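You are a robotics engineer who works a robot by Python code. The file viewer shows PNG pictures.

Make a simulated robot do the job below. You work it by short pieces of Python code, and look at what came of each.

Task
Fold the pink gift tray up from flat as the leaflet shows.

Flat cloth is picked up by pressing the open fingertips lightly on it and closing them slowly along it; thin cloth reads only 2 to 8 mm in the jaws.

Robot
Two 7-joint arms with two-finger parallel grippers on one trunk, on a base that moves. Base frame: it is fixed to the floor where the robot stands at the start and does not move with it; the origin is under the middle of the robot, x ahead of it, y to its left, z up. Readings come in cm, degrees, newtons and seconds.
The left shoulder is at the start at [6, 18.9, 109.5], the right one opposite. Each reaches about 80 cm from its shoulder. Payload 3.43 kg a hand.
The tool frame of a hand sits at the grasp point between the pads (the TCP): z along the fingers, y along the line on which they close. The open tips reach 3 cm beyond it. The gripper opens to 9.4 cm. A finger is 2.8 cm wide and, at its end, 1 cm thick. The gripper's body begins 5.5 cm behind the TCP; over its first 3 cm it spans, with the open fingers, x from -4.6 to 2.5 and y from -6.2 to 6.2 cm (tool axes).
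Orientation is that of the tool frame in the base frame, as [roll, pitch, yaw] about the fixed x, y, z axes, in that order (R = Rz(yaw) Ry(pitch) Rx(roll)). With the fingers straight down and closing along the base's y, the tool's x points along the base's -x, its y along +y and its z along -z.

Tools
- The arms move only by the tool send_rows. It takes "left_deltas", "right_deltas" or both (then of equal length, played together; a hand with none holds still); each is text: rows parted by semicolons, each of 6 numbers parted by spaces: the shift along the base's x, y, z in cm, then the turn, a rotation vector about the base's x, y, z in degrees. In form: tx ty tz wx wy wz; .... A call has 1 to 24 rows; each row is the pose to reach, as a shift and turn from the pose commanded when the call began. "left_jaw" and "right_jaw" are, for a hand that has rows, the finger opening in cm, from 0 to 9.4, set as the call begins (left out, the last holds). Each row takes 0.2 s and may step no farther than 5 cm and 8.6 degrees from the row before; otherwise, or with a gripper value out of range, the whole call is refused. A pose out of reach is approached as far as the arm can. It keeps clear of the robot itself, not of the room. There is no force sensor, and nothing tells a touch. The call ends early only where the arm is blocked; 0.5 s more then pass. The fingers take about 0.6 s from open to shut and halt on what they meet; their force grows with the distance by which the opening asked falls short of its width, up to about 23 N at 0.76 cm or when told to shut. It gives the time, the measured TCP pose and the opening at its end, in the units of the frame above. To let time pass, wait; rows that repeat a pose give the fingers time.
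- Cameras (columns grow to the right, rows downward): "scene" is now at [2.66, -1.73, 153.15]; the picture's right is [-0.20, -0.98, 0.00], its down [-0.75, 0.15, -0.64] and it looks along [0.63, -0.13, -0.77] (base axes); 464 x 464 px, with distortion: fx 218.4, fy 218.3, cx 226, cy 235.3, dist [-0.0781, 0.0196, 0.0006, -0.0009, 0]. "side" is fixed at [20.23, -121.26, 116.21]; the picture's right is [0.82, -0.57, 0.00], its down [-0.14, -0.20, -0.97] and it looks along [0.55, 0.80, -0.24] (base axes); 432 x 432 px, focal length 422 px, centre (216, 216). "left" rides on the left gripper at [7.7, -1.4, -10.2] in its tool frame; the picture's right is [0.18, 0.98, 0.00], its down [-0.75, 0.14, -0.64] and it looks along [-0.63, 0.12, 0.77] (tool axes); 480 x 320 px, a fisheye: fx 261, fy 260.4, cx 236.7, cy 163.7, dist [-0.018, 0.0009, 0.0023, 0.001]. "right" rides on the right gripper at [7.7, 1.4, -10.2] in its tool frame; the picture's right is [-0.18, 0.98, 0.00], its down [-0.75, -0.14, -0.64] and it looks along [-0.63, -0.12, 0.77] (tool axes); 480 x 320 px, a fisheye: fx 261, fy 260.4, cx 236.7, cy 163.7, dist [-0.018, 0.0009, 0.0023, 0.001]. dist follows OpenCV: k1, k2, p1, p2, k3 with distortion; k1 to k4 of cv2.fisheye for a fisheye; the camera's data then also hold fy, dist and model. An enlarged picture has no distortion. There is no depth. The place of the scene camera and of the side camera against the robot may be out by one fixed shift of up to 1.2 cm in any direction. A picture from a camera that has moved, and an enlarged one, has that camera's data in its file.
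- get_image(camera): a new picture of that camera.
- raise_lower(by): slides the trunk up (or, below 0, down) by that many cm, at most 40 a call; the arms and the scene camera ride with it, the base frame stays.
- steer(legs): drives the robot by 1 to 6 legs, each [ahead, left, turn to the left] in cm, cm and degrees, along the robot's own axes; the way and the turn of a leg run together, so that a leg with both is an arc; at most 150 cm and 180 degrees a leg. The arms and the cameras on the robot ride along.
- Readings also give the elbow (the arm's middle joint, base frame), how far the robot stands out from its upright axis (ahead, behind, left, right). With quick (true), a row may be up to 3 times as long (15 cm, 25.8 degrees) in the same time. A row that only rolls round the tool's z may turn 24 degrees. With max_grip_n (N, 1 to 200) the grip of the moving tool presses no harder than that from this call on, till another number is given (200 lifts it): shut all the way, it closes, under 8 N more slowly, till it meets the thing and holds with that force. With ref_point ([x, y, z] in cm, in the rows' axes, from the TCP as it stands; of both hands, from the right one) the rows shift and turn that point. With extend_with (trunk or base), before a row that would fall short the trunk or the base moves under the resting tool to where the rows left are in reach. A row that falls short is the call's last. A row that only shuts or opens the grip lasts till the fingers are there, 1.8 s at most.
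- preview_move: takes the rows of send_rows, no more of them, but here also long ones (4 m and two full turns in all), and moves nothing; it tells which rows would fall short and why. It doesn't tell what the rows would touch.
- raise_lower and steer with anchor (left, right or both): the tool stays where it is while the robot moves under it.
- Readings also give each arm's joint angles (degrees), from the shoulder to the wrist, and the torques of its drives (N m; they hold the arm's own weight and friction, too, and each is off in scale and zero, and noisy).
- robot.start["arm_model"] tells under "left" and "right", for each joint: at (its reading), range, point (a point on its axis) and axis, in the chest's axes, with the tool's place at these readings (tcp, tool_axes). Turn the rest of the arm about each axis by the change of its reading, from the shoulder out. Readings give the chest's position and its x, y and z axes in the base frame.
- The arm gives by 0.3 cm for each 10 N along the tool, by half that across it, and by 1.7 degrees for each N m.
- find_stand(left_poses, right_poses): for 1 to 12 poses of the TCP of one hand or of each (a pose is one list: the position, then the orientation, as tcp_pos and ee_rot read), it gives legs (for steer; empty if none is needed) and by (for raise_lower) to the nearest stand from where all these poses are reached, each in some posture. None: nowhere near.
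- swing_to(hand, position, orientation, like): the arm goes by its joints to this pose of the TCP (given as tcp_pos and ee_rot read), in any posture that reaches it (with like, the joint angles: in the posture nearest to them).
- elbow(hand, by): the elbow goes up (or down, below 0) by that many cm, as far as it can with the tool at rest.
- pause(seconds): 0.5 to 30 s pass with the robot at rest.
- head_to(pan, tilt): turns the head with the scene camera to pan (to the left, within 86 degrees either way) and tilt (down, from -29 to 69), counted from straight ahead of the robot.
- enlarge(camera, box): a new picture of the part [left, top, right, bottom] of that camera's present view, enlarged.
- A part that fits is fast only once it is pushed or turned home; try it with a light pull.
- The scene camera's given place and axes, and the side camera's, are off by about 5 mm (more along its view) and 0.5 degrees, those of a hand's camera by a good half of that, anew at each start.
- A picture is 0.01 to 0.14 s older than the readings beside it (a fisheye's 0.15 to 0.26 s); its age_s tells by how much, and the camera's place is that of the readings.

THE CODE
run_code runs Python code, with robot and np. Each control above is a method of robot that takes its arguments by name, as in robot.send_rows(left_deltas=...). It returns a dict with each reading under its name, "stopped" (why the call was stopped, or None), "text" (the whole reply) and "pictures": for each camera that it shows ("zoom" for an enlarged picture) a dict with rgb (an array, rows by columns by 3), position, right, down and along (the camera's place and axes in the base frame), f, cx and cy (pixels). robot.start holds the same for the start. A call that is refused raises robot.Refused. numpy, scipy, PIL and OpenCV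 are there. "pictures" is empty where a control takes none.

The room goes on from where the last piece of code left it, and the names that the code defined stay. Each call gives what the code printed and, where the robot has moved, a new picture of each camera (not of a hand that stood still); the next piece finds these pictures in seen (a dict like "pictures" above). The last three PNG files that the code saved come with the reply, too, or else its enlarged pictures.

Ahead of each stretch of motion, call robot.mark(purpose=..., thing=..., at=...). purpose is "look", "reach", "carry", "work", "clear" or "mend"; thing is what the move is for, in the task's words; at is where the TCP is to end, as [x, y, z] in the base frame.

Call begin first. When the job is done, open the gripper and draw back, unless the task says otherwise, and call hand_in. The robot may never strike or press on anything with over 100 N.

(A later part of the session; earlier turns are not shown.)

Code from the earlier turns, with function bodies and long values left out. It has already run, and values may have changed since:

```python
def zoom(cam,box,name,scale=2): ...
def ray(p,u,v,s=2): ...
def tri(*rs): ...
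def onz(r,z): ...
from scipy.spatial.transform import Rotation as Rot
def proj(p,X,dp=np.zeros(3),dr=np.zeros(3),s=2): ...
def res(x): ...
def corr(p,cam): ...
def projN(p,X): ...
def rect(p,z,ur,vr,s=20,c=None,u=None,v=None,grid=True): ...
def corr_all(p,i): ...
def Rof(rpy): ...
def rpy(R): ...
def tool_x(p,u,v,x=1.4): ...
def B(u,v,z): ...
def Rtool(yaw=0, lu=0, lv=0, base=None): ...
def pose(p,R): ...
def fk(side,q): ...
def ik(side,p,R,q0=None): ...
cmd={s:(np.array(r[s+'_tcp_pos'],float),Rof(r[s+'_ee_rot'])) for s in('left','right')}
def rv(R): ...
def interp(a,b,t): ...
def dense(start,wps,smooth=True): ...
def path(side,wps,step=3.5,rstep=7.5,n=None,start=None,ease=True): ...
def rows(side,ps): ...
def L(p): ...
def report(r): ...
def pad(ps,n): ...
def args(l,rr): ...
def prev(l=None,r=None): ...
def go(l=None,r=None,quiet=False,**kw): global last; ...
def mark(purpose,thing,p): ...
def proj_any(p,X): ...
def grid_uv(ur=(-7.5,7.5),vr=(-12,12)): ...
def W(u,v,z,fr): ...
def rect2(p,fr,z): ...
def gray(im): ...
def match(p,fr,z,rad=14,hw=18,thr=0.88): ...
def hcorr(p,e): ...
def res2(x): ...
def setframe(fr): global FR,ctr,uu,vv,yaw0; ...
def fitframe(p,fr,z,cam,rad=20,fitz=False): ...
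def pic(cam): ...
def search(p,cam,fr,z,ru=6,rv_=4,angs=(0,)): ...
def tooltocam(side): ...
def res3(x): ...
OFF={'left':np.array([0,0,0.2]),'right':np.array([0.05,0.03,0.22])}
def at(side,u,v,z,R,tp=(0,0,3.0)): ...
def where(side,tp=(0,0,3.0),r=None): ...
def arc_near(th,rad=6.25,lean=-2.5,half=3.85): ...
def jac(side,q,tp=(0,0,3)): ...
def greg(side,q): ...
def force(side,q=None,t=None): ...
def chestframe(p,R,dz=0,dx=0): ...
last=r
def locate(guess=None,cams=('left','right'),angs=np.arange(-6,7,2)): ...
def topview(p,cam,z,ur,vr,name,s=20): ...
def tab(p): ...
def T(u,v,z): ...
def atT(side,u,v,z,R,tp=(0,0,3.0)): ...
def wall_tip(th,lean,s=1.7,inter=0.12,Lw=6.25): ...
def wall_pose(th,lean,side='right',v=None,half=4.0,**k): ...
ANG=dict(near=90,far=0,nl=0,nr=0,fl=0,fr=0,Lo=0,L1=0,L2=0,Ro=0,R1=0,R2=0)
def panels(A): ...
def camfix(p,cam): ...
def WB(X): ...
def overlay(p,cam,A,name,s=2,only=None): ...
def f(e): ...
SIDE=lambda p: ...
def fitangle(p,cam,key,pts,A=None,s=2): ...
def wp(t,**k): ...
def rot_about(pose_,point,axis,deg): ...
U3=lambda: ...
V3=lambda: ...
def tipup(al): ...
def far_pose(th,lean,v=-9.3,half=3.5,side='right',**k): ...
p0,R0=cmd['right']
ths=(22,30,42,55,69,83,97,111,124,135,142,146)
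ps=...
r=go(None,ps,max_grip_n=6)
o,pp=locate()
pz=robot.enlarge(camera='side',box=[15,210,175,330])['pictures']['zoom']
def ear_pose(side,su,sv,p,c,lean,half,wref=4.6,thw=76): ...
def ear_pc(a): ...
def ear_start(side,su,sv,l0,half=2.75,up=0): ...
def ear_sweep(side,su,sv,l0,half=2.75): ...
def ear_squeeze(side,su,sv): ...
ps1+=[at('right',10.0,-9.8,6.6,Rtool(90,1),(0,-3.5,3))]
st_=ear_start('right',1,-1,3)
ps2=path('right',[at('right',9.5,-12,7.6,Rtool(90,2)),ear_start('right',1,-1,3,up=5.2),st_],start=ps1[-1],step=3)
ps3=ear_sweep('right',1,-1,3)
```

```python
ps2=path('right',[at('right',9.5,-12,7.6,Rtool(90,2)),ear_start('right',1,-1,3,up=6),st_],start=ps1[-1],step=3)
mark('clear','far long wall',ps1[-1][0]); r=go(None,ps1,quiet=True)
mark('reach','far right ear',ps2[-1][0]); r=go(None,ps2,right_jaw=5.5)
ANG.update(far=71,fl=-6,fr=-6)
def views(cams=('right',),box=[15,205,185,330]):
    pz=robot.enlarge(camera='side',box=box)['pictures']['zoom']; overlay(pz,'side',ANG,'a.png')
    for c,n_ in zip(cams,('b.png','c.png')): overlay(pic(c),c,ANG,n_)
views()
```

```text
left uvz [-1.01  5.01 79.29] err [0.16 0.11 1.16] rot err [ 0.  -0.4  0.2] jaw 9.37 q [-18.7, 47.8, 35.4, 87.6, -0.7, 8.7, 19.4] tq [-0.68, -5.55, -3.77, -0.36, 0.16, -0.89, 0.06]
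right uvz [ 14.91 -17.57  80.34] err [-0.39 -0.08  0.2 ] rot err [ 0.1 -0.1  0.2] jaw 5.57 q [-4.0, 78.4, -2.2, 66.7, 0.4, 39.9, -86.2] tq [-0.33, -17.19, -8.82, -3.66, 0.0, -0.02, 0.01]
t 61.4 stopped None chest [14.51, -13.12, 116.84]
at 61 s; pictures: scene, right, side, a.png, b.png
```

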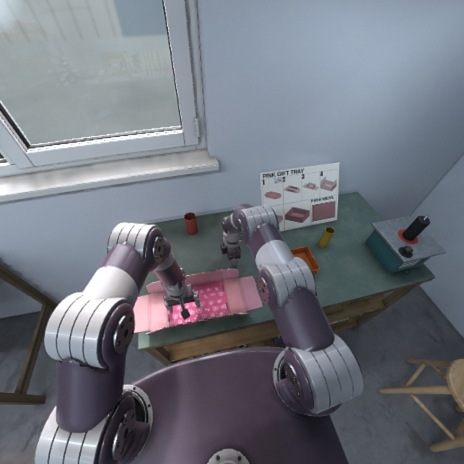

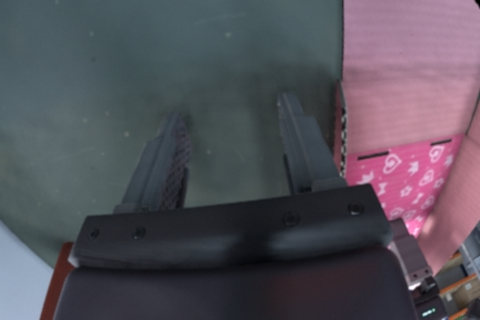

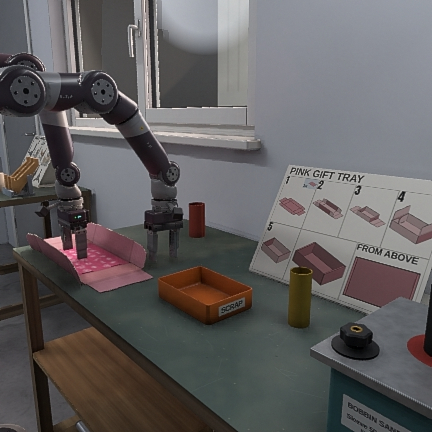

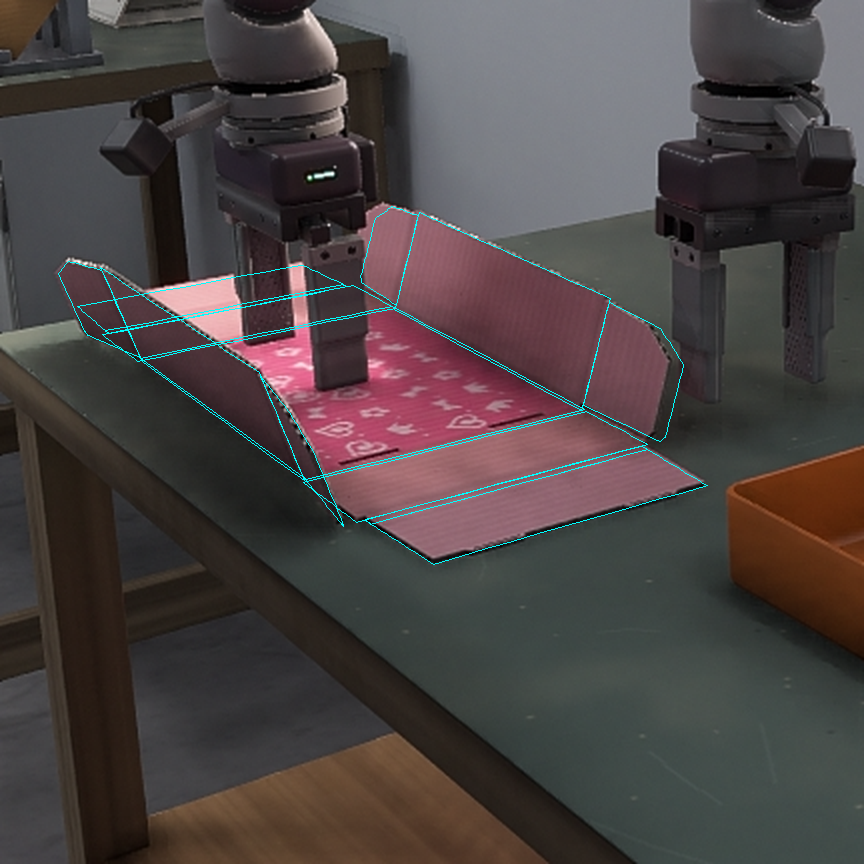

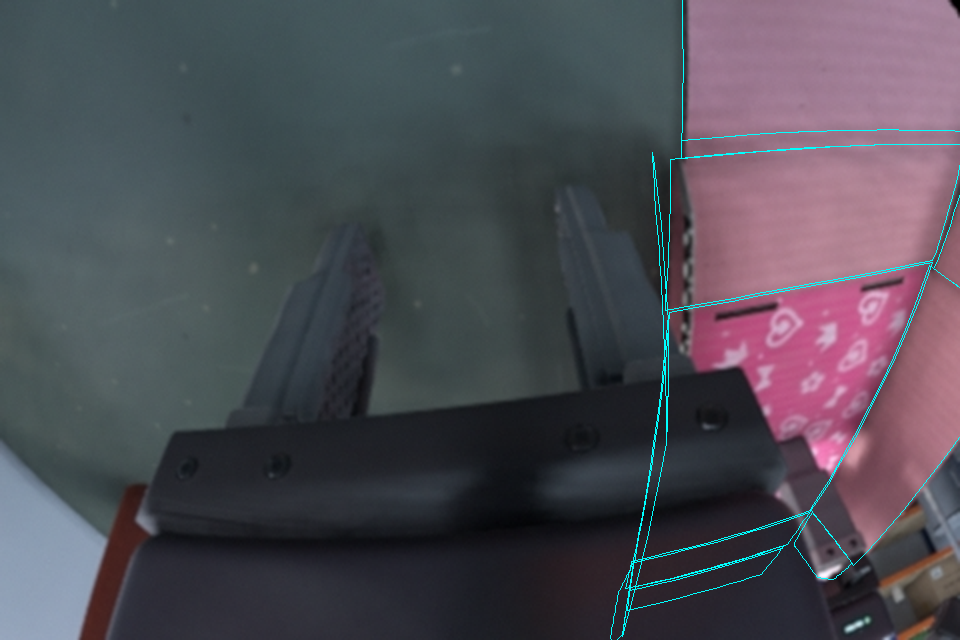

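```python
mark('work','far right ear',ps3[-1][0]); r=go(None,ps3,max_grip_n=5)
ANG.update(fr=150,fl=0,far=72); views()
```

```text
left uvz [-1.    5.01 79.29] err [0.17 0.11 1.16] rot err [ 0.  -0.4  0.2] jaw 9.37 q [-18.7, 47.8, 35.4, 87.5, -0.7, 8.8, 19.4] tq [-0.18, -6.22, -3.77, -0.36, 0.2, -1.01, 0.02]
right uvz [ 8.39 -8.68 81.15] err [-0.47  0.1   0.28] rot err [-0.1  0.2  0.3] jaw 5.6 q [-14.6, 76.3, -0.6, 69.3, 4.5, 48.9, -78.7] tq [0.18, -16.18, -9.11, -3.81, 0.07, 0.13, -0.04]
t 64.3 stopped None chest [14.49, -13.1, 116.83]
at 64 s; pictures: scene, right, side, a.png, b.png
```

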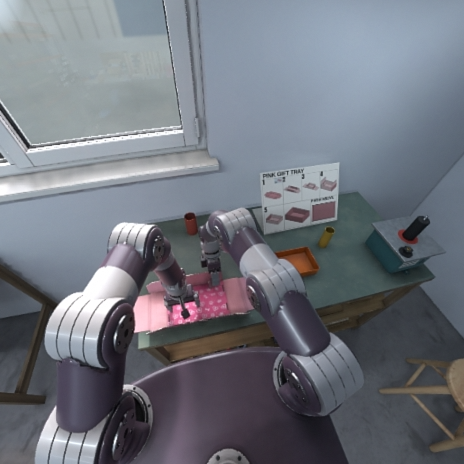

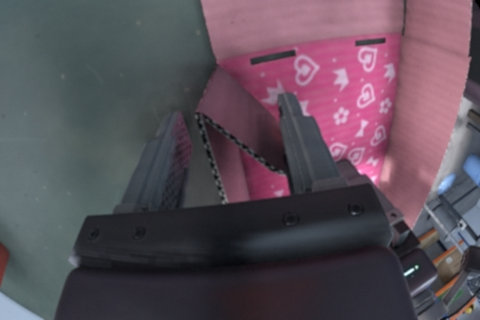

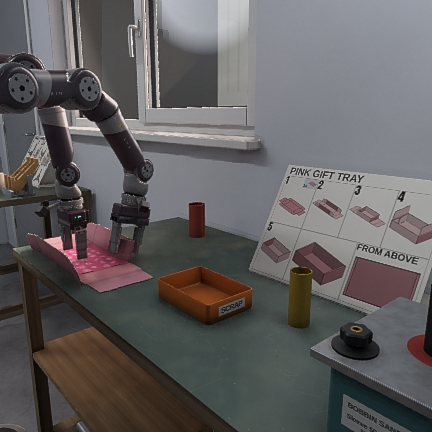

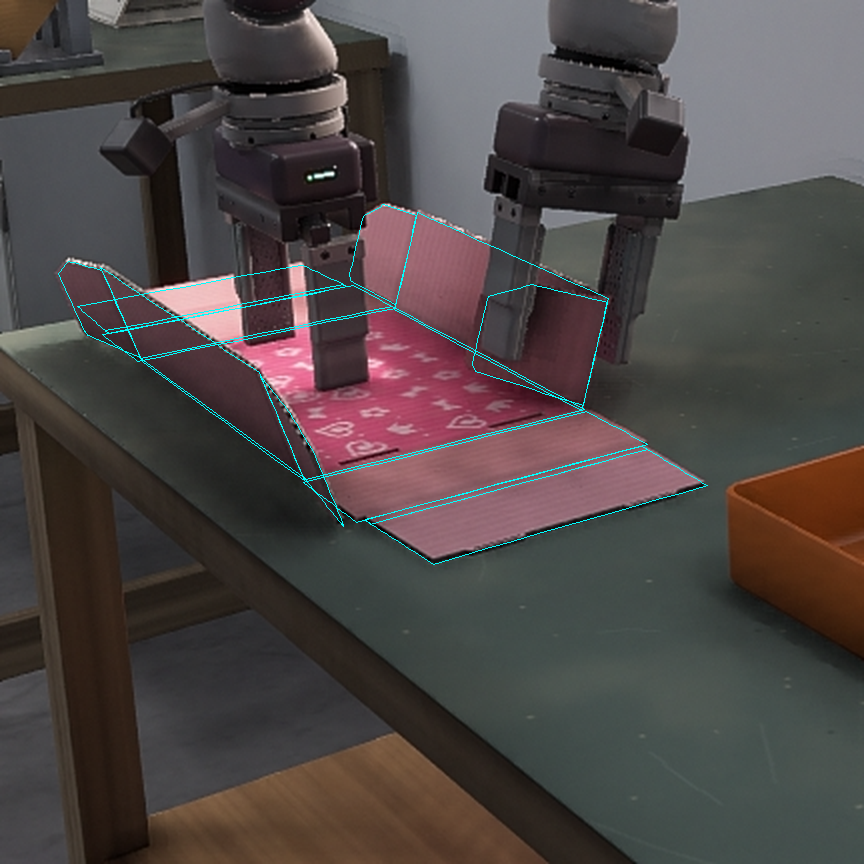

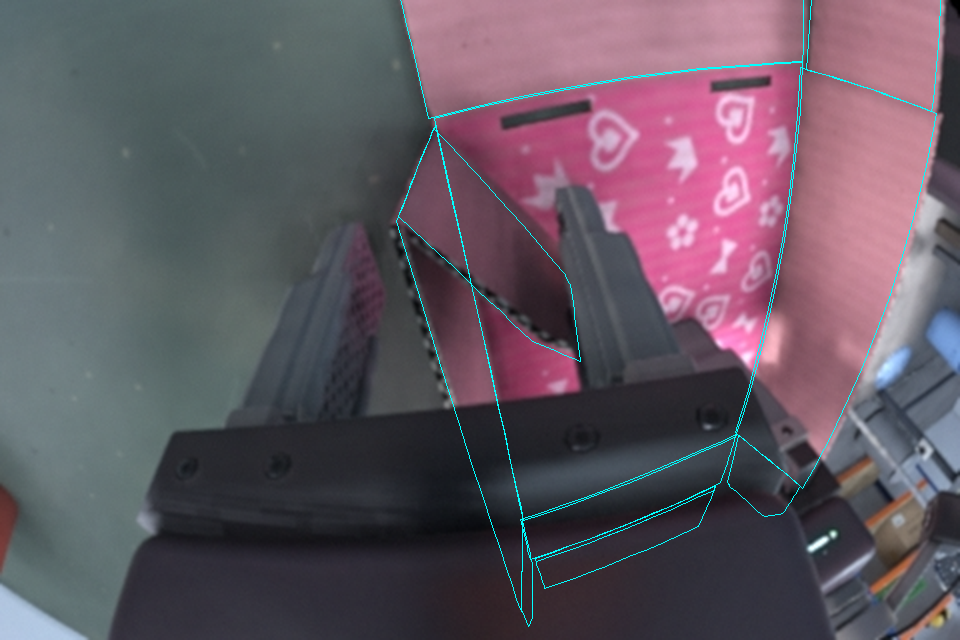

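```python
sq=ear_pose('right',1,-1,0.15,-3.1,14,0,wref=4.6)
mark('work','far right ear',sq[0]); r=go(None,[sq],right_jaw=2.0,max_grip_n=4)
ANG.update(fr=168,far=74); views()
```

```text
left uvz [-1.    5.01 79.29] err [0.17 0.11 1.16] rot err [ 0.  -0.4  0.2] jaw 9.37 q [-18.7, 47.8, 35.4, 87.5, -0.7, 8.8, 19.3] tq [-0.28, -6.28, -3.71, -0.1, 0.22, -0.97, 0.01]
right uvz [ 8.54 -8.81 81.32] err [-0.25 -0.01  0.23] rot err [-0.2 -0.1  0. ] jaw 3.45 q [-14.6, 75.7, -0.4, 69.9, 4.5, 48.4, -78.4] tq [-0.28, -16.68, -8.57, -3.36, 0.17, 0.13, 0.0]
t 66.0 stopped None chest [14.49, -13.11, 116.83]
at 66 s; pictures: scene, right, side, a.png, b.png
```

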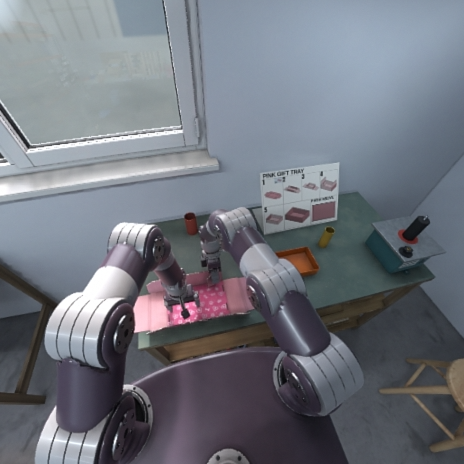

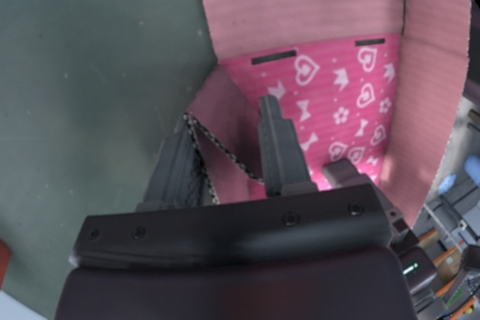

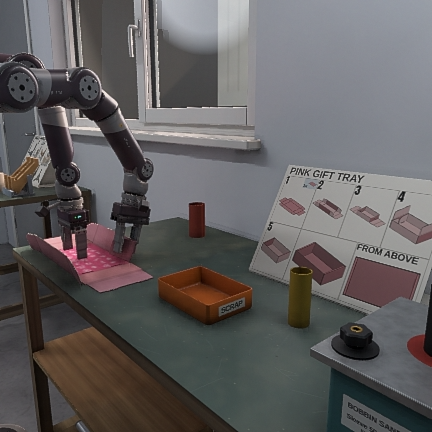

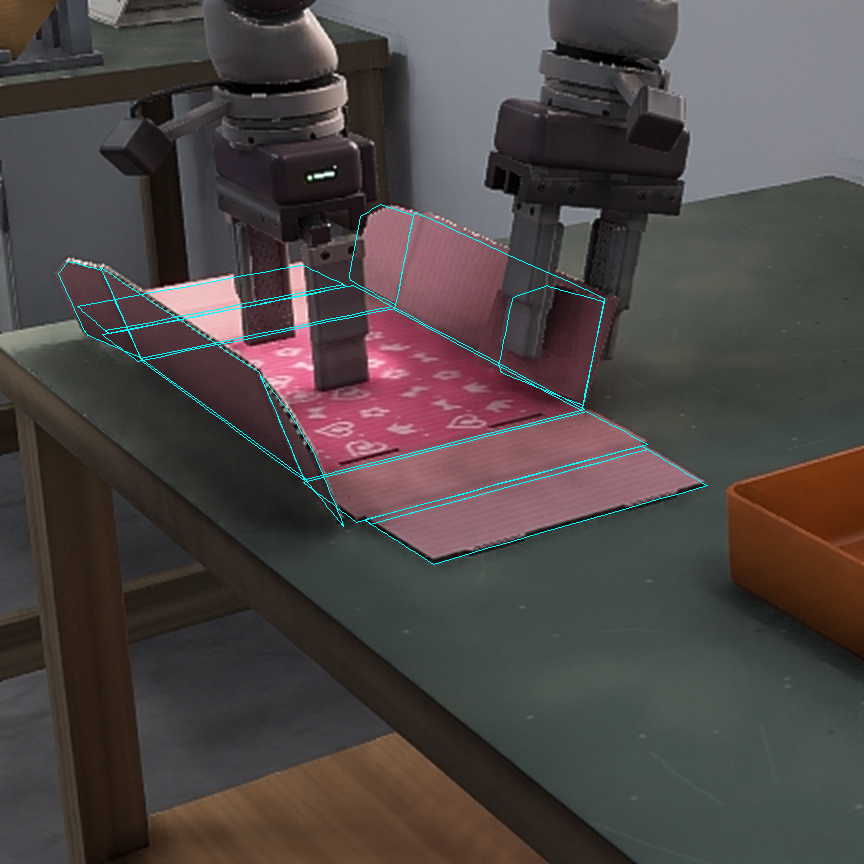

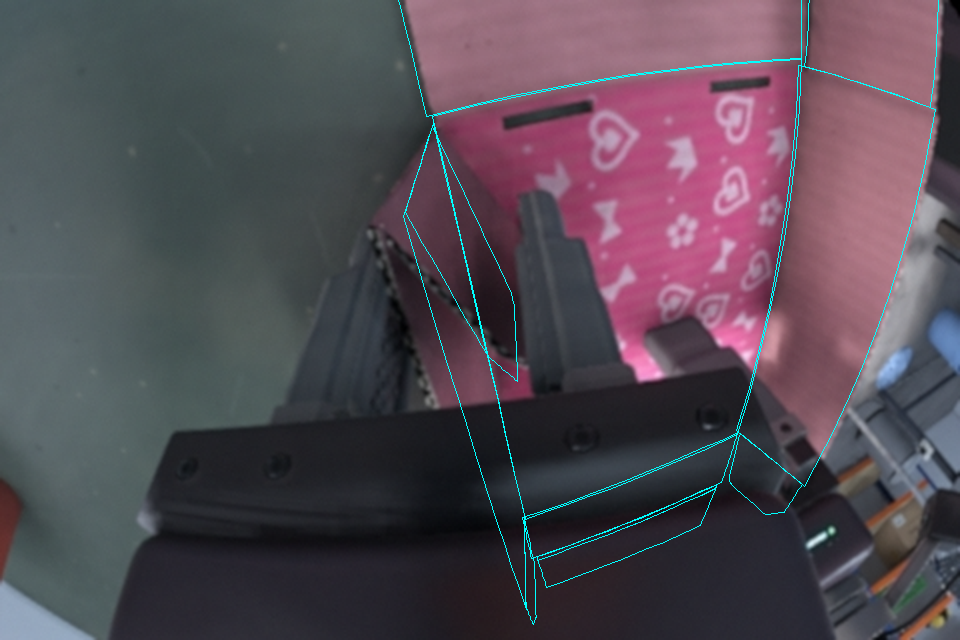

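```python
def up(pz,dz): return (pz[0]+[0,0,dz],pz[1])
def ear_leave(side,su,sv):
    return [up(ear_pose(side,su,sv,*ear_pc(135),13,2.75),0.6),up(ear_pose(side,su,sv,*ear_pc(105),10,2.75),2.2),up(ear_pose(side,su,sv,3.6,2.2,6,2.75),4.2),up(ear_pose(side,su,sv,4.2,3.2,2,2.75),5.6)]
ps=ear_leave('right',1,-1)
st_=ear_start('right',-1,-1,8)
ps+=path('right',[at('right',-6,-16.8,8.2,Rtool(90,-3)),ear_start('right',-1,-1,8,up=6.2),st_],start=ps[-1],step=3.6)
ps3=ear_sweep('right',-1,-1,8)
print([L(p).round(1) for p,R in ps])
prev(None,ps); prev(None,ps[3::2]+[st_]+ps3)
mark('reach','near right ear',ps[-1][0]); r=go(None,ps,right_jaw=5.5,max_grip_n=10)
ANG.update(fr=75,far=71); views()
```

```text
[array([  8.2, -10. ,  81.9]), array([  7.8, -12.4,  83.7]), array([  8.1, -14.1,  85.9]), array([  7.5, -15.1,  87.6]), array([  5.8, -15.3,  87.6]), array([  2.6, -15.7,  87.5]), array([ -0.6, -16.1,  87.4]), array([ -3.8, -16.5,  87.3]), array([ -7.1, -16.9,  87.1]), array([-10.3, -17.1,  86.7]), array([-13.5, -17.4,  86.3]), array([-15.4, -17.5,  84.8]), array([-15.4, -17.5,  81.5]), array([-15.4, -17.5,  79.9])]
PREVIEW 0 14 right hand would fall short: row 12 (row 12: joint 2 at its end (1 is at the shoulder); short by 2.2 cm and 1.0 degrees; another posture of the arm reaches the last pose; with extend_with the robot looks for a place from which the rows are in reach)
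PREVIEW 0 17 right hand would fall short: row 5 (row 5: joint 2, 3 at its end (1 is at the shoulder); short by 1.6 cm and 1.0 degrees; another posture of the arm reaches the last pose; with extend_with the robot looks for a place from which the rows are in reach)
left uvz [-0.99  5.   79.29] err [0.18 0.1  1.16] rot err [ 0.  -0.4  0.2] jaw 9.37 q [-18.7, 46.2, 35.2, 88.6, -0.6, 9.7, 19.3] tq [-0.83, -6.44, -3.74, 0.21, 0.35, -0.74, -0.02]
right uvz [-14.25 -17.62  86.37] err [ 1.2  -0.12  6.48] rot err [0.  1.1 0. ] jaw 5.49 q [-11.6, -0.9, 71.1, 111.1, 9.2, -8.2, -87.2] tq [0.04, -5.74, -6.55, -1.13, 0.04, -0.16, -0.03]
t 69.6 stopped None chest [14.44, -13.14, 115.87]
at 70 s; pictures: scene, right, side, a.png, b.png
```

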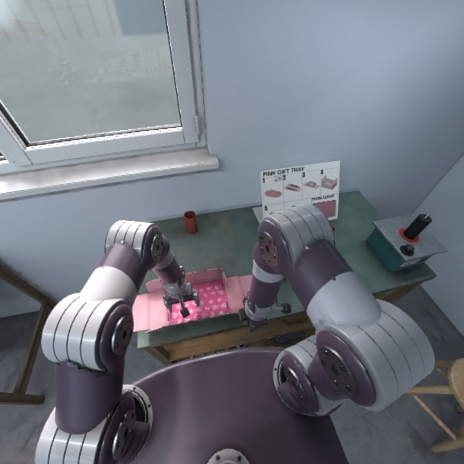

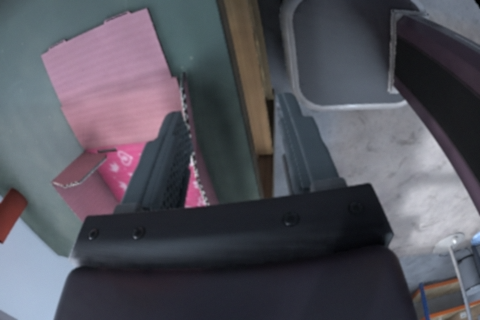

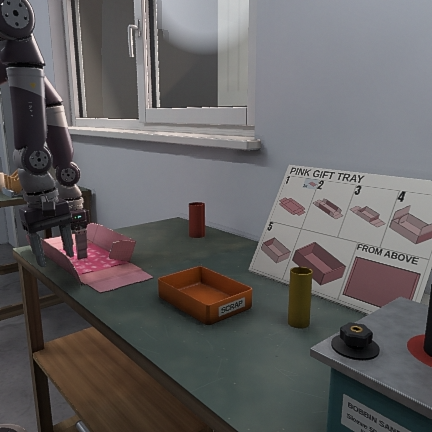

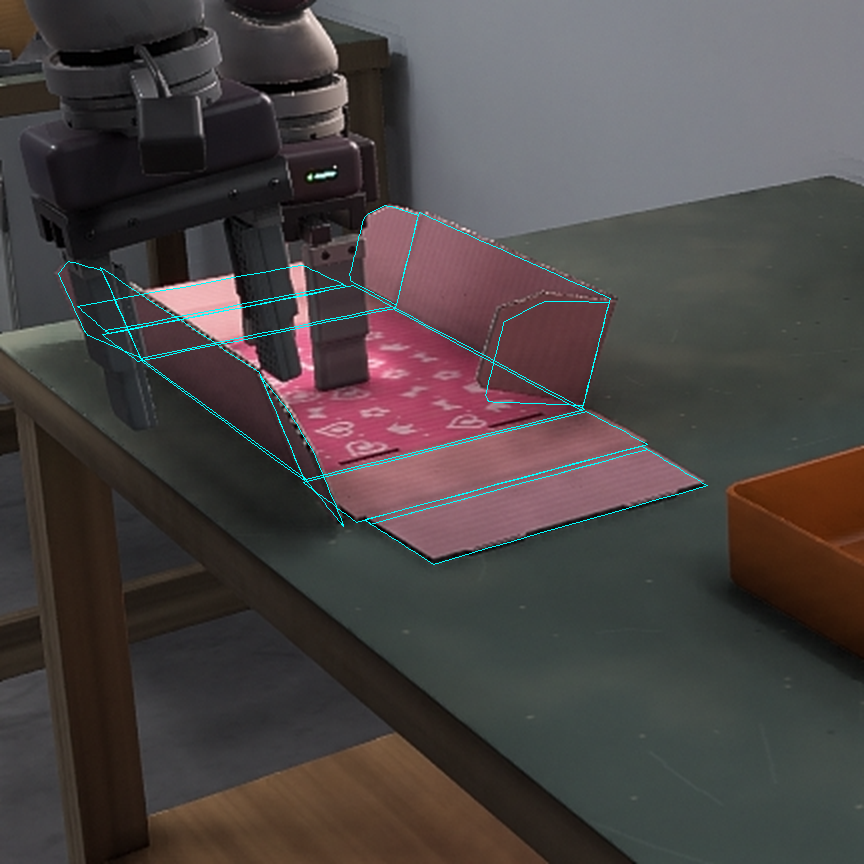

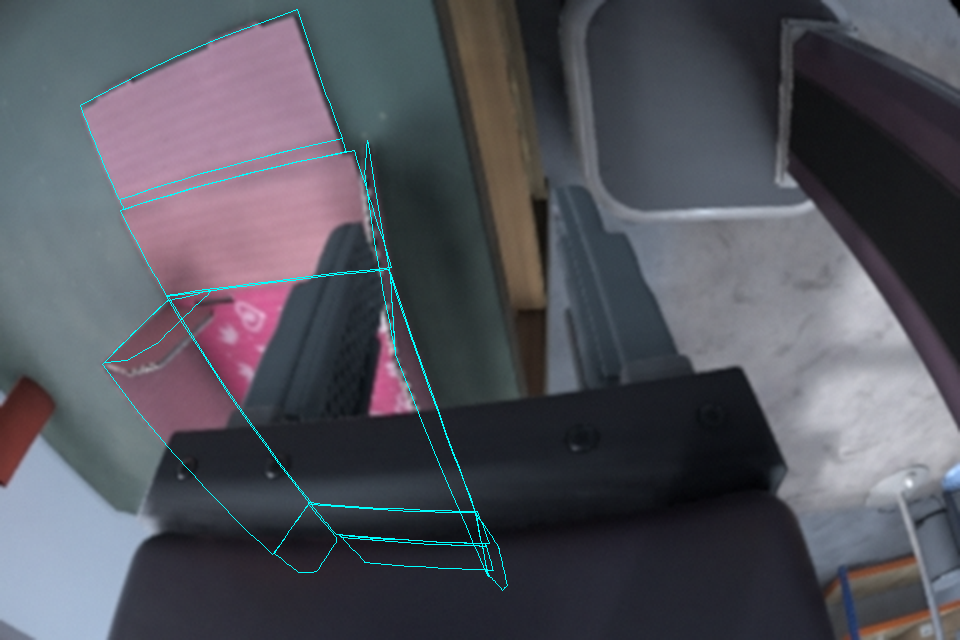

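```python
print(last['text'][-900:])
def resync(side):
    cmd[side]=(np.array(last[side+'_tcp_pos'])-OFF[side]+np.array([0.25,0.02,0])*(side=='right'),Rof(last[side+'_ee_rot']))
resync('right')
for l0,du in((8,0),(4,0),(0,0)):
    st_=ear_start('right',-1,-1,l0)
    ps=path('right',[up(st_,4),st_],step=2.5); prev(None,ps+ear_sweep('right',-1,-1,l0))
```

```text
7, 46.2, 35.2, 88.6, -0.6, 9.7, 19.3]
left_joint torques: [-0.83, -6.44, -3.74, 0.21, 0.35, -0.74, -0.02]
left_elbow: [45.79, -0.29, 125.99]
right_tcp_pos: [42.36, -25.71, 86.37]
right_ee_rot: [-173.1, 0.1, -85.0]
right_opening: 5.49
right_joint angles: [-11.6, -0.9, 71.1, 111.1, 9.2, -8.2, -87.2]
right_joint torques: [0.04, -5.74, -6.55, -1.13, 0.04, -0.16, -0.03]
right_elbow: [37.29, -26.96, 133.79]
right hand out of reach, approached as far as the arm can: row 12 (row 12: joint 2 at its end (1 is at the shoulder); short by 2.1 cm and 1.0 degrees)
right joints allow a turn about the tool's z of: [50.0, -90.0]
trunk travel left (down, up): [-73.1, 25.9]
robot x, y, heading: [14.34, -12.98, 5.0]
stands out: [44.6, 23.7, 27.2, 26.6]
chest position: [14.44, -13.14, 115.87]
chest axes: [[0.9957, 0.093, 0.0008], [-0.093, 0.9957, 0.0001], [-0.0008, -0.0002, 1.0]]
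head pan, tilt: [-11.5, 50.2]
PREVIEW 0 14 every row is in reach
PREVIEW 0 14 every row is in reach
PREVIEW 0 14 every row is in reach
at 70 s; pictures: scene, side
```

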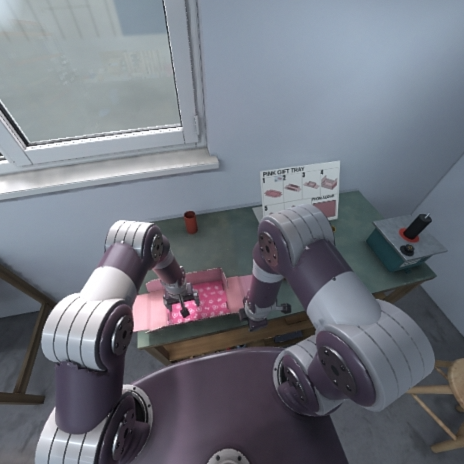

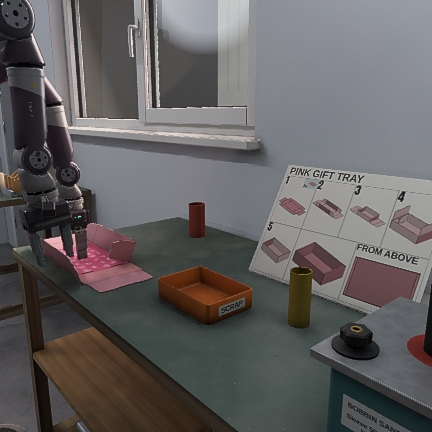

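```python
st_=ear_start('right',-1,-1,7)
ps=path('right',[up(st_,5),up(st_,1.8)],step=2.5)
mark('reach','near right ear',ps[-1][0]); r=go(None,ps)
```

```text
left uvz [-0.99  5.   79.29] err [0.18 0.1  1.16] rot err [ 0.  -0.4  0.2] jaw 9.37 q [-18.7, 46.2, 35.2, 88.6, -0.6, 9.7, 19.3] tq [-0.86, -5.64, -3.69, 0.01, 0.18, -0.71, 0.08]
right uvz [-15.59 -17.29  81.85] err [-0.15  0.2   0.11] rot err [ 0.  -0.3  0. ] jaw 5.49 q [-13.9, 6.3, 79.2, 103.0, 6.6, -15.4, -82.2] tq [-0.27, -7.09, -5.65, -0.38, 0.05, -0.19, -0.05]
t 70.8 stopped None chest [14.45, -13.13, 115.87]
at 71 s; pictures: scene, right, side
```

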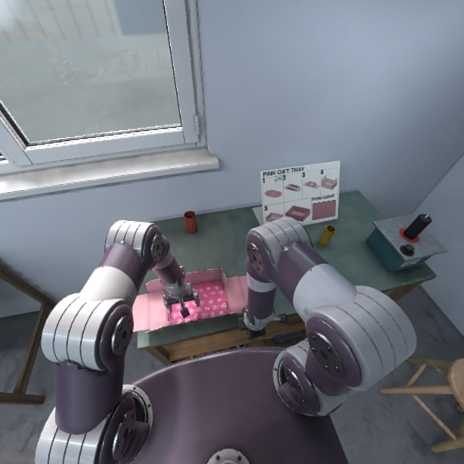

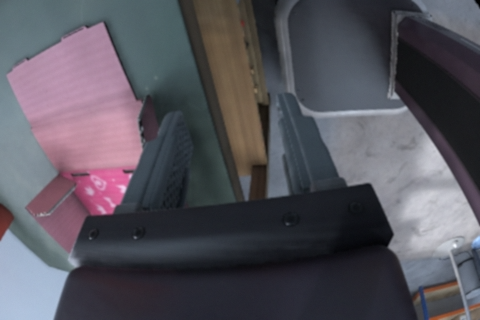

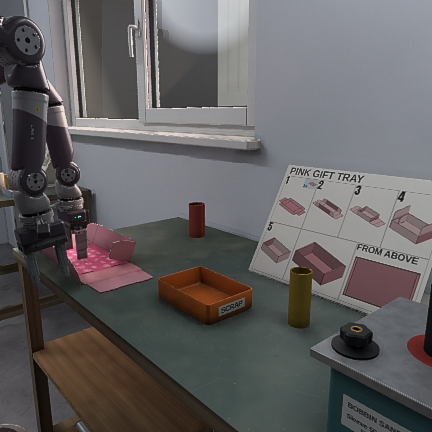

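```python
def okprev(l=None,r=None):
    o=prev(l,r); assert 'every row is in reach' in o['text'] and 'short' not in o['text'], 'not in reach'
def ear_sweep2(side,su,sv,l0,thw0):
    out=[]
    for a in (0,18,38,58,76,90,108,126,140,150,154):
        f_=min(1,a/80); out.append(ear_pose(side,su,sv,*ear_pc(a),l0+(14-l0)*f_,2.75,wref=5.0-0.5*f_,thw=thw0+1+2*f_-(2 if a>150 else 0)))
    return out
ps3=ear_sweep2('right',-1,-1,7,74)
okprev(None,ps3)
mark('work','near right ear',ps3[-1][0]); r=go(None,ps3,max_grip_n=5)
ANG.update(nr=150,fr=86,far=70); views()
```

```text
PREVIEW 0 11 every row is in reach
left uvz [-0.98  5.   79.29] err [0.19 0.1  1.16] rot err [ 0.  -0.4  0.2] jaw 9.37 q [-18.7, 46.2, 35.1, 88.6, -0.6, 9.7, 19.3] tq [-0.61, -6.21, -3.58, 0.3, 0.24, -0.86, 0.02]
right uvz [-9.56 -8.3  81.09] err [-0.18  0.3   0.18] rot err [-0.3 -0.   0. ] jaw 5.47 q [-32.7, 20.3, 66.7, 94.3, 31.3, -15.1, -88.0] tq [0.32, -9.2, -5.94, -0.88, -0.03, -0.12, -0.01]
t 73.5 stopped None chest [14.46, -13.12, 115.87]
at 73 s; pictures: scene, right, side, a.png, b.png
```

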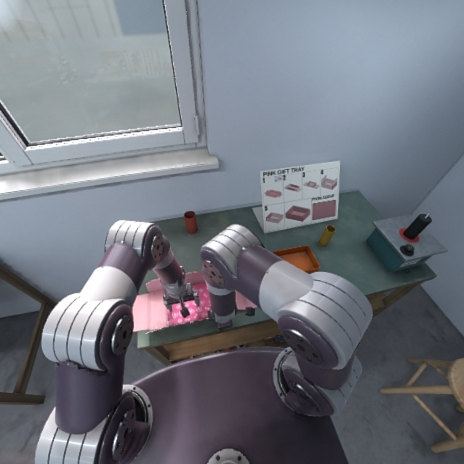

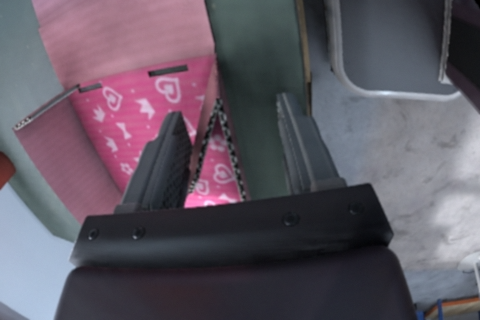

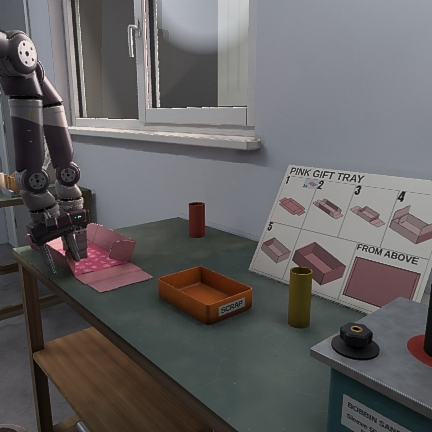

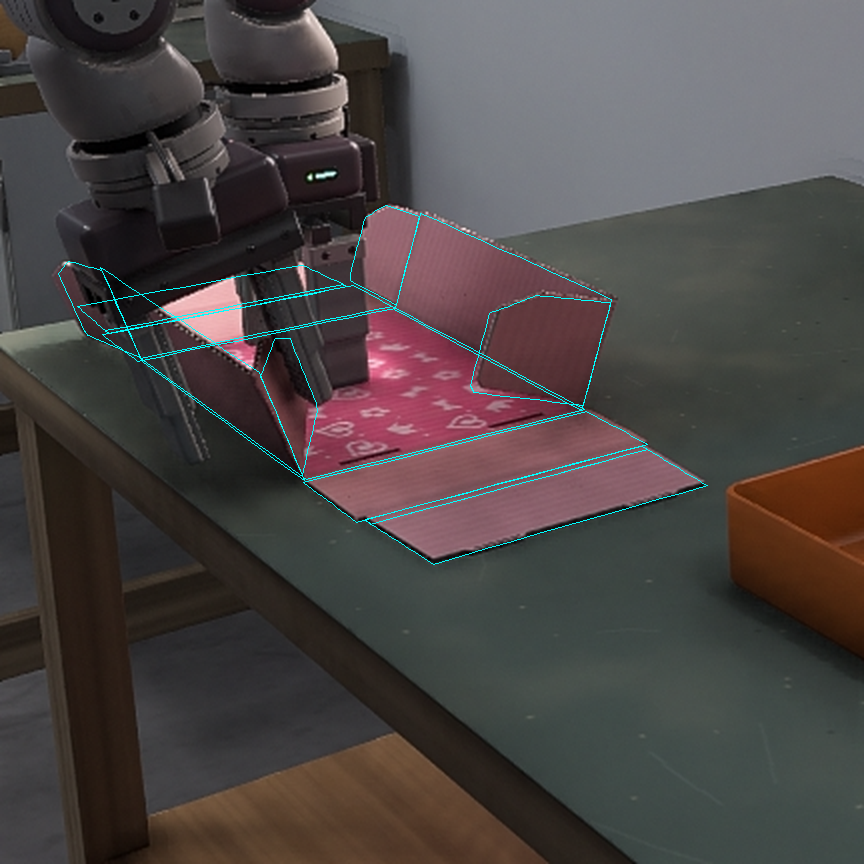

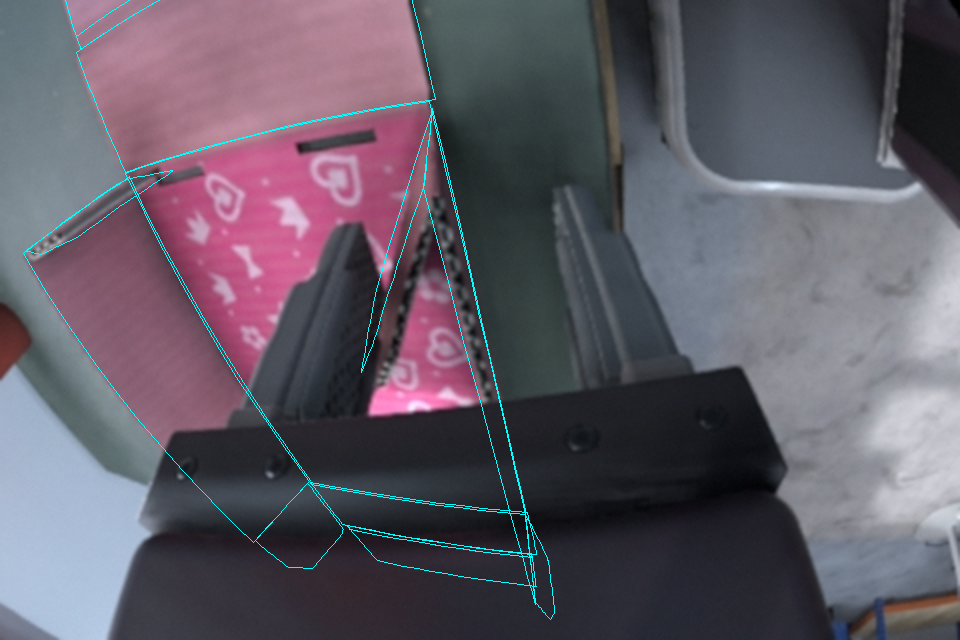

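```python
OFF['left']=np.array([0.0,0.0,0.2])
psrA=ear_leave('right',-1,-1)
p0,R0=cmd['left']
pslA=[(p0,R0),(p0,R0),(p0+[0,0,0.9],R0),(p0+[0,0.3,2.6],R0)]
Rv=Rtool(90)
psrB=path('right',[at('right',-3,-9.5,8.0,Rv),at('right',-0.3,-7.2,5.5,Rv),at('right',0,-6.6,0.4,Rv)],start=psrA[-1],n=10)+[at('right',0,-6.6,-0.3,Rv),at('right',0,-6.6,-0.65,Rv)]
res_={}
for su,l0 in((-1,3),(1,3)):
    st_=ear_start('left',su,1,l0)
    pslB=path('left',[at('left',su*2-0.5,8,7.8,Rtool(-28)),at('left',su*10,14.5,8.0,Rtool(-72,su*2)),up(st_,6.2),st_],start=pslA[-1],step=3.4,rstep=8)
    res_[su]=pslB; print(su,len(pslB))
    prev(pslA+pslB,psrA+psrB)
    prev([pslA[-1]]+pslB[2::3]+[st_]+ear_sweep2('left',su,1,l0,72),[psrA[-1]]+psrB[2::3]+[psrB[-1]])
```

```text
-1 15
PREVIEW 19 16 right hand would fall short: row 7, 8, 9, 10, 11, 12, 13, 14, 15, 16, 17, 18, 19 (row 7: the arm can't take that pose from this posture; short by 1.8 cm and 1.0 degrees; another posture of the arm reaches the last pose; with extend_with the robot looks for a place from which the rows are in reach)
PREVIEW 18 6 right hand would fall short: row 2, 3, 4, 5, 6, 7, 8, 9, 10, 11, 12, 13, 14, 15, 16, 17, 18 (row 2: the arm can't take that pose from this posture; short by 1.9 cm and 0.0 degrees; another posture of the arm reaches the last pose; with extend_with the robot looks for a place from which the rows are in reach)
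1 15
PREVIEW 19 16 right hand would fall short: row 7, 8, 9, 10, 11, 12, 13, 14, 15, 16, 17, 18, 19 (row 7: the arm can't take that pose from this posture; short by 1.8 cm and 1.0 degrees; another posture of the arm reaches the last pose; with extend_with the robot looks for a place from which the rows are in reach)
PREVIEW 18 6 right hand would fall short: row 2, 3, 4, 5, 6, 7, 8, 9, 10, 11, 12, 13, 14, 15, 16, 17, 18 (row 2: the arm can't take that pose from this posture; short by 1.9 cm and 0.0 degrees; another posture of the arm reaches the last pose; with extend_with the robot looks for a place from which the rows are in reach)
at 73 s; pictures: scene, side
```

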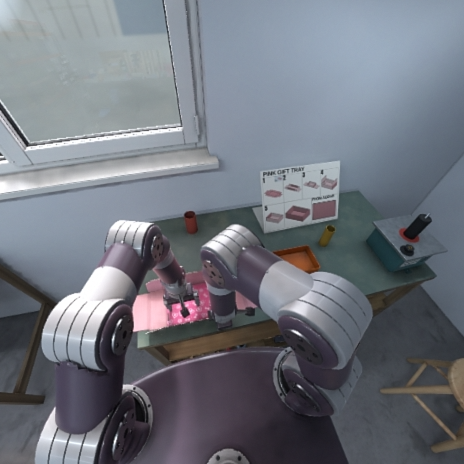

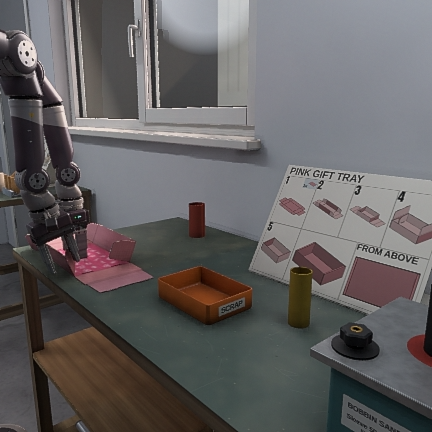

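```python
def shoulder(side):
    C=np.array(last['chest axes']).T; return L(np.array(last['chest position'])+C@np.array([5.9,18.88 if side=='left' else -18.88,0]))
print(shoulder('left'),shoulder('right'))
def inplane(side,pz,k=1.0):
    # tilt the hand sideways about its tips so that its axis lies in the arm's vertical plane
    p,R=pz; tip=p+R@[0,0,3.]; d=L(tip)-shoulder(side); d=d[0]*U3()+d[1]*V3(); d/=np.linalg.norm(d)
    nrm=np.cross([0,0,1],d); z=R[:,2]; z2=z-k*(z@nrm)*nrm; z2/=np.linalg.norm(z2)
    Q=Rot.from_rotvec(np.cross(z,z2)).as_matrix(); R2=Q@R
    return (tip-R2@[0,0,3.],R2)
lv_=ear_leave('right',-1,-1)
psrA=[inplane('right',q_,k) for q_,k in zip(lv_,(0.7,1,1,1))]
psrB=path('right',[at('right',-3,-9.5,8.0,Rv),at('right',-0.3,-7.2,5.5,Rv),at('right',0,-6.6,0.4,Rv)],start=psrA[-1],n=10)+[at('right',0,-6.6,-0.3,Rv),at('right',0,-6.6,-0.65,Rv)]
for su in(-1,1): prev(pslA+res_[su],psrA+psrB)
```

```text
[-35.18196979  16.25682691 115.87354   ] [-34.93154771 -21.50396826 115.87354   ]
PREVIEW 19 16 every row is in reach
PREVIEW 19 16 every row is in reach
at 73 s; pictures: scene, side
```

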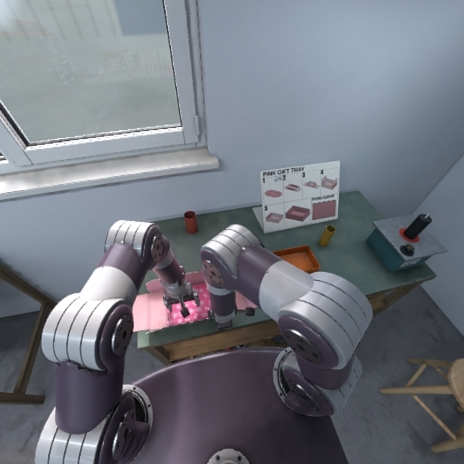

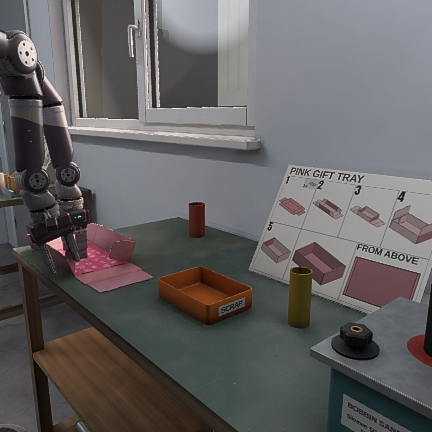

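```python
mark('clear','near right ear',psrA[-1][0]); r=go(pslA,psrA,quiet=True)
okprev(res_[-1],psrB)
mark('reach','near left ear',res_[-1][-1][0]); r=go(res_[-1],psrB,left_jaw=5.5,max_grip_n=10)
o,pp=locate(cams=('right',)); 
ANG.update(nr=80,near=73); views(('right','left'))
```

```text
PREVIEW 15 12 every row is in reach
left uvz [-15.49  17.42  80.59] err [-0.14 -0.05  0.43] rot err [-0.7 -0.2  0.1] jaw 5.51 q [4.1, 28.4, 56.9, 112.6, -2.6, -21.0, -92.0] tq [-0.3, -9.63, -6.28, 1.75, 0.15, 0.01, 0.06]
right uvz [-0.18 -6.22 79.38] err [-0.13  0.4   0.97] rot err [-0.1 -0.1  0.3] jaw 5.52 q [-23.5, 39.1, 53.3, 68.4, -0.3, 19.1, -66.1] tq [-1.51, -6.17, -3.98, -2.03, 0.29, -1.02, -0.03]
t 79.9 stopped None chest [14.37, -13.16, 116.08]
right n 47 frame [55.07 -6.92  5.01] z 75.94 rms 0.4
at 80 s; pictures: scene, right, left, side, a.png, b.png, c.png
```

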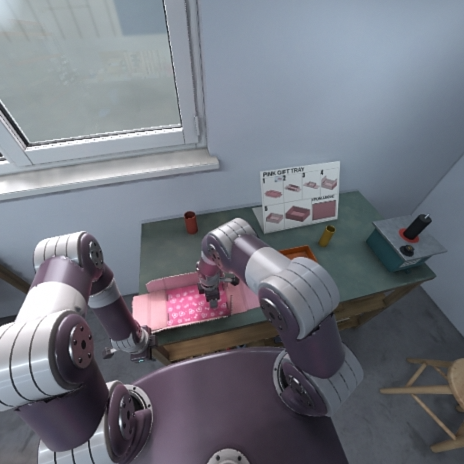

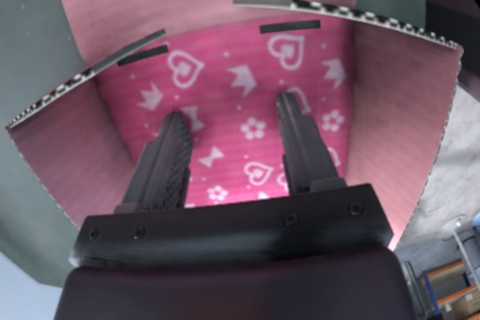

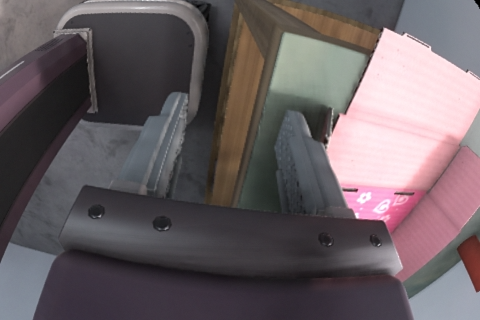

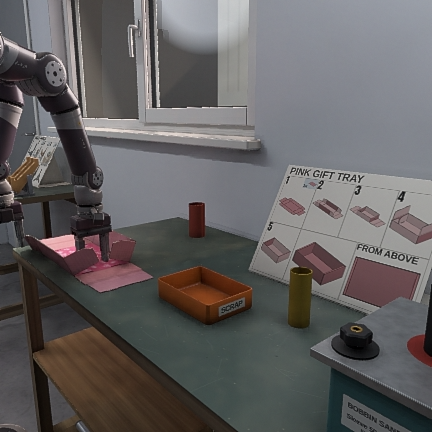

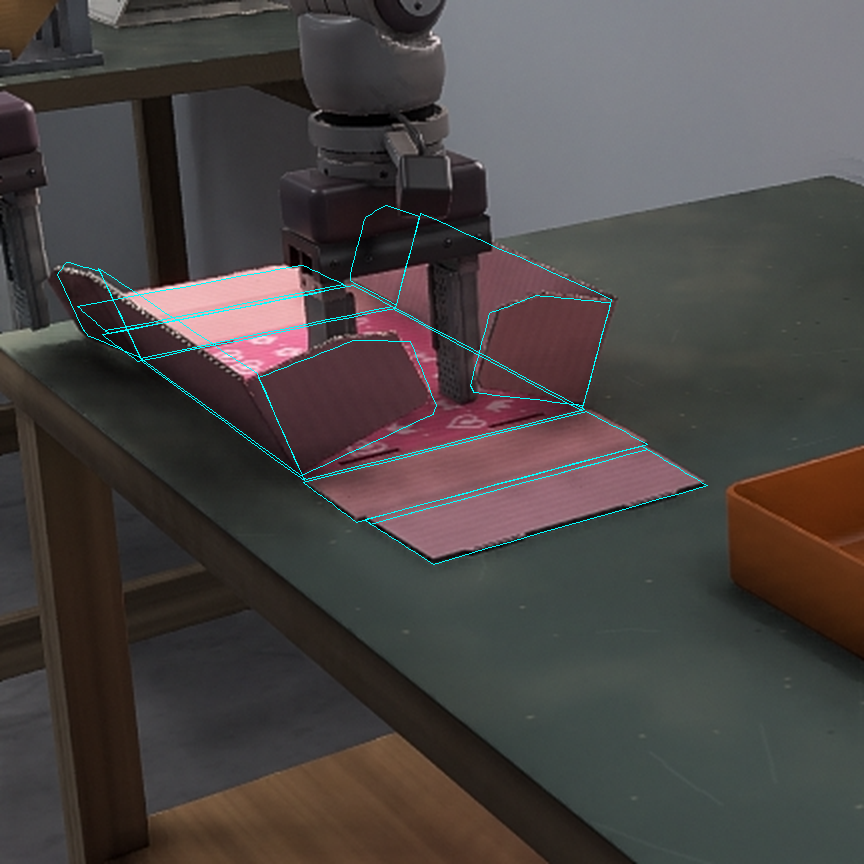

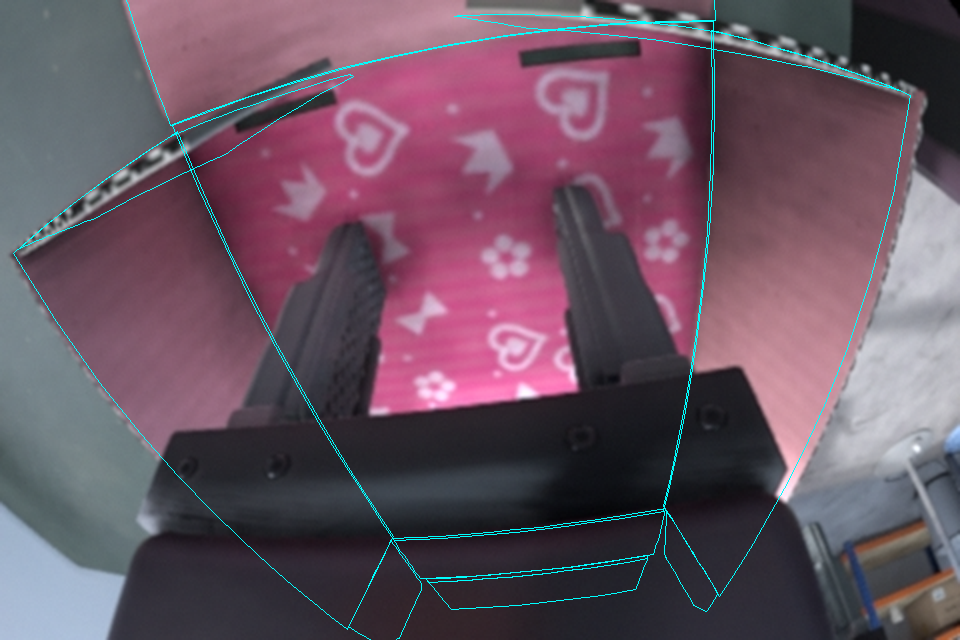

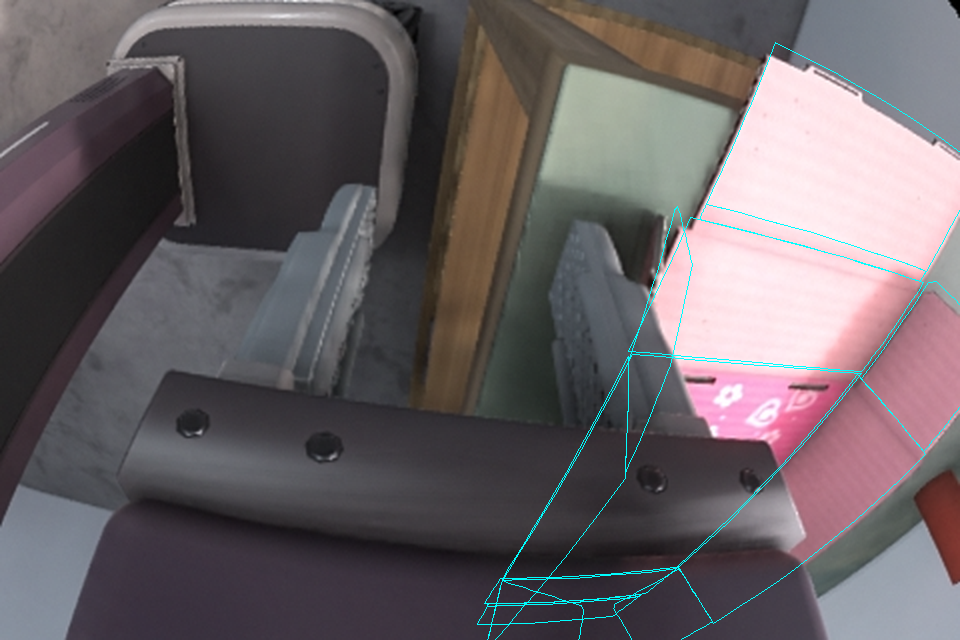

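```python
OFF['left']=np.array([0.0,0.0,0.3])
ps3=ear_sweep2('left',-1,1,3,71)
lv_=[inplane('left',q_,k) for q_,k in zip(ear_leave('left',-1,1),(0.7,1,1,1))]
st_=ear_start('left',1,1,3)
ps=lv_+path('left',[at('left',6,16.8,8.2,Rtool(-90,0)),ear_start('left',1,1,3,up=6.2),st_],start=lv_[-1],step=3.6)
okprev(ps3); okprev(ps3[::2]+ps[:4]+ps[5::2]+[ps[-1]])
mark('work','near left ear',ps3[-1][0]); r=go(ps3,max_grip_n=5)
ANG.update(nl=150,near=70,nr=77,fr=80); overlay(pic('left'),'left',ANG,'d.png')
okprev(ps)
mark('reach','far left ear',ps[-1][0]); r=go(ps)
ANG.update(nl=77); overlay(pic('left'),'left',ANG,'e.png')
```

```text
PREVIEW 11 0 every row is in reach
PREVIEW 16 0 every row is in reach
left uvz [-9.48  8.37 81.12] err [ 0.12 -0.21  0.24] rot err [-0.3 -0.   0. ] jaw 5.5 q [-21.0, 28.8, 54.8, 107.3, 11.0, -24.5, -79.8] tq [0.59, -11.41, -6.48, 1.08, 0.12, -0.1, 0.08]
right uvz [-0.18 -6.21 79.38] err [-0.13  0.41  0.97] rot err [-0.1 -0.1  0.3] jaw 5.52 q [-23.6, 39.1, 53.3, 68.4, -0.3, 19.1, -66.2] tq [-1.1, -6.62, -3.88, -1.82, 0.19, -1.02, -0.02]
t 82.5 stopped None chest [14.38, -13.19, 116.08]
PREVIEW 14 0 every row is in reach
left uvz [15.66 17.23 80.28] err [ 0.3  -0.24  0.22] rot err [-0.4 -0.2  0. ] jaw 5.49 q [1.0, 73.1, 8.5, 57.6, 0.5, 43.6, -91.7] tq [0.06, -19.61, -10.67, -2.74, 0.17, -0.04, 0.02]
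right uvz [-0.17 -6.19 79.38] err [-0.12  0.43  0.97] rot err [-0.1 -0.   0.3] jaw 5.52 q [-23.6, 38.6, 51.8, 70.6, -0.3, 18.9, -66.1] tq [-1.05, -6.34, -4.0, -2.11, 0.23, -1.09, 0.01]
t 86.7 stopped None chest [14.51, -13.09, 115.44]
at 87 s; pictures: scene, left, side, d.png, e.png
```

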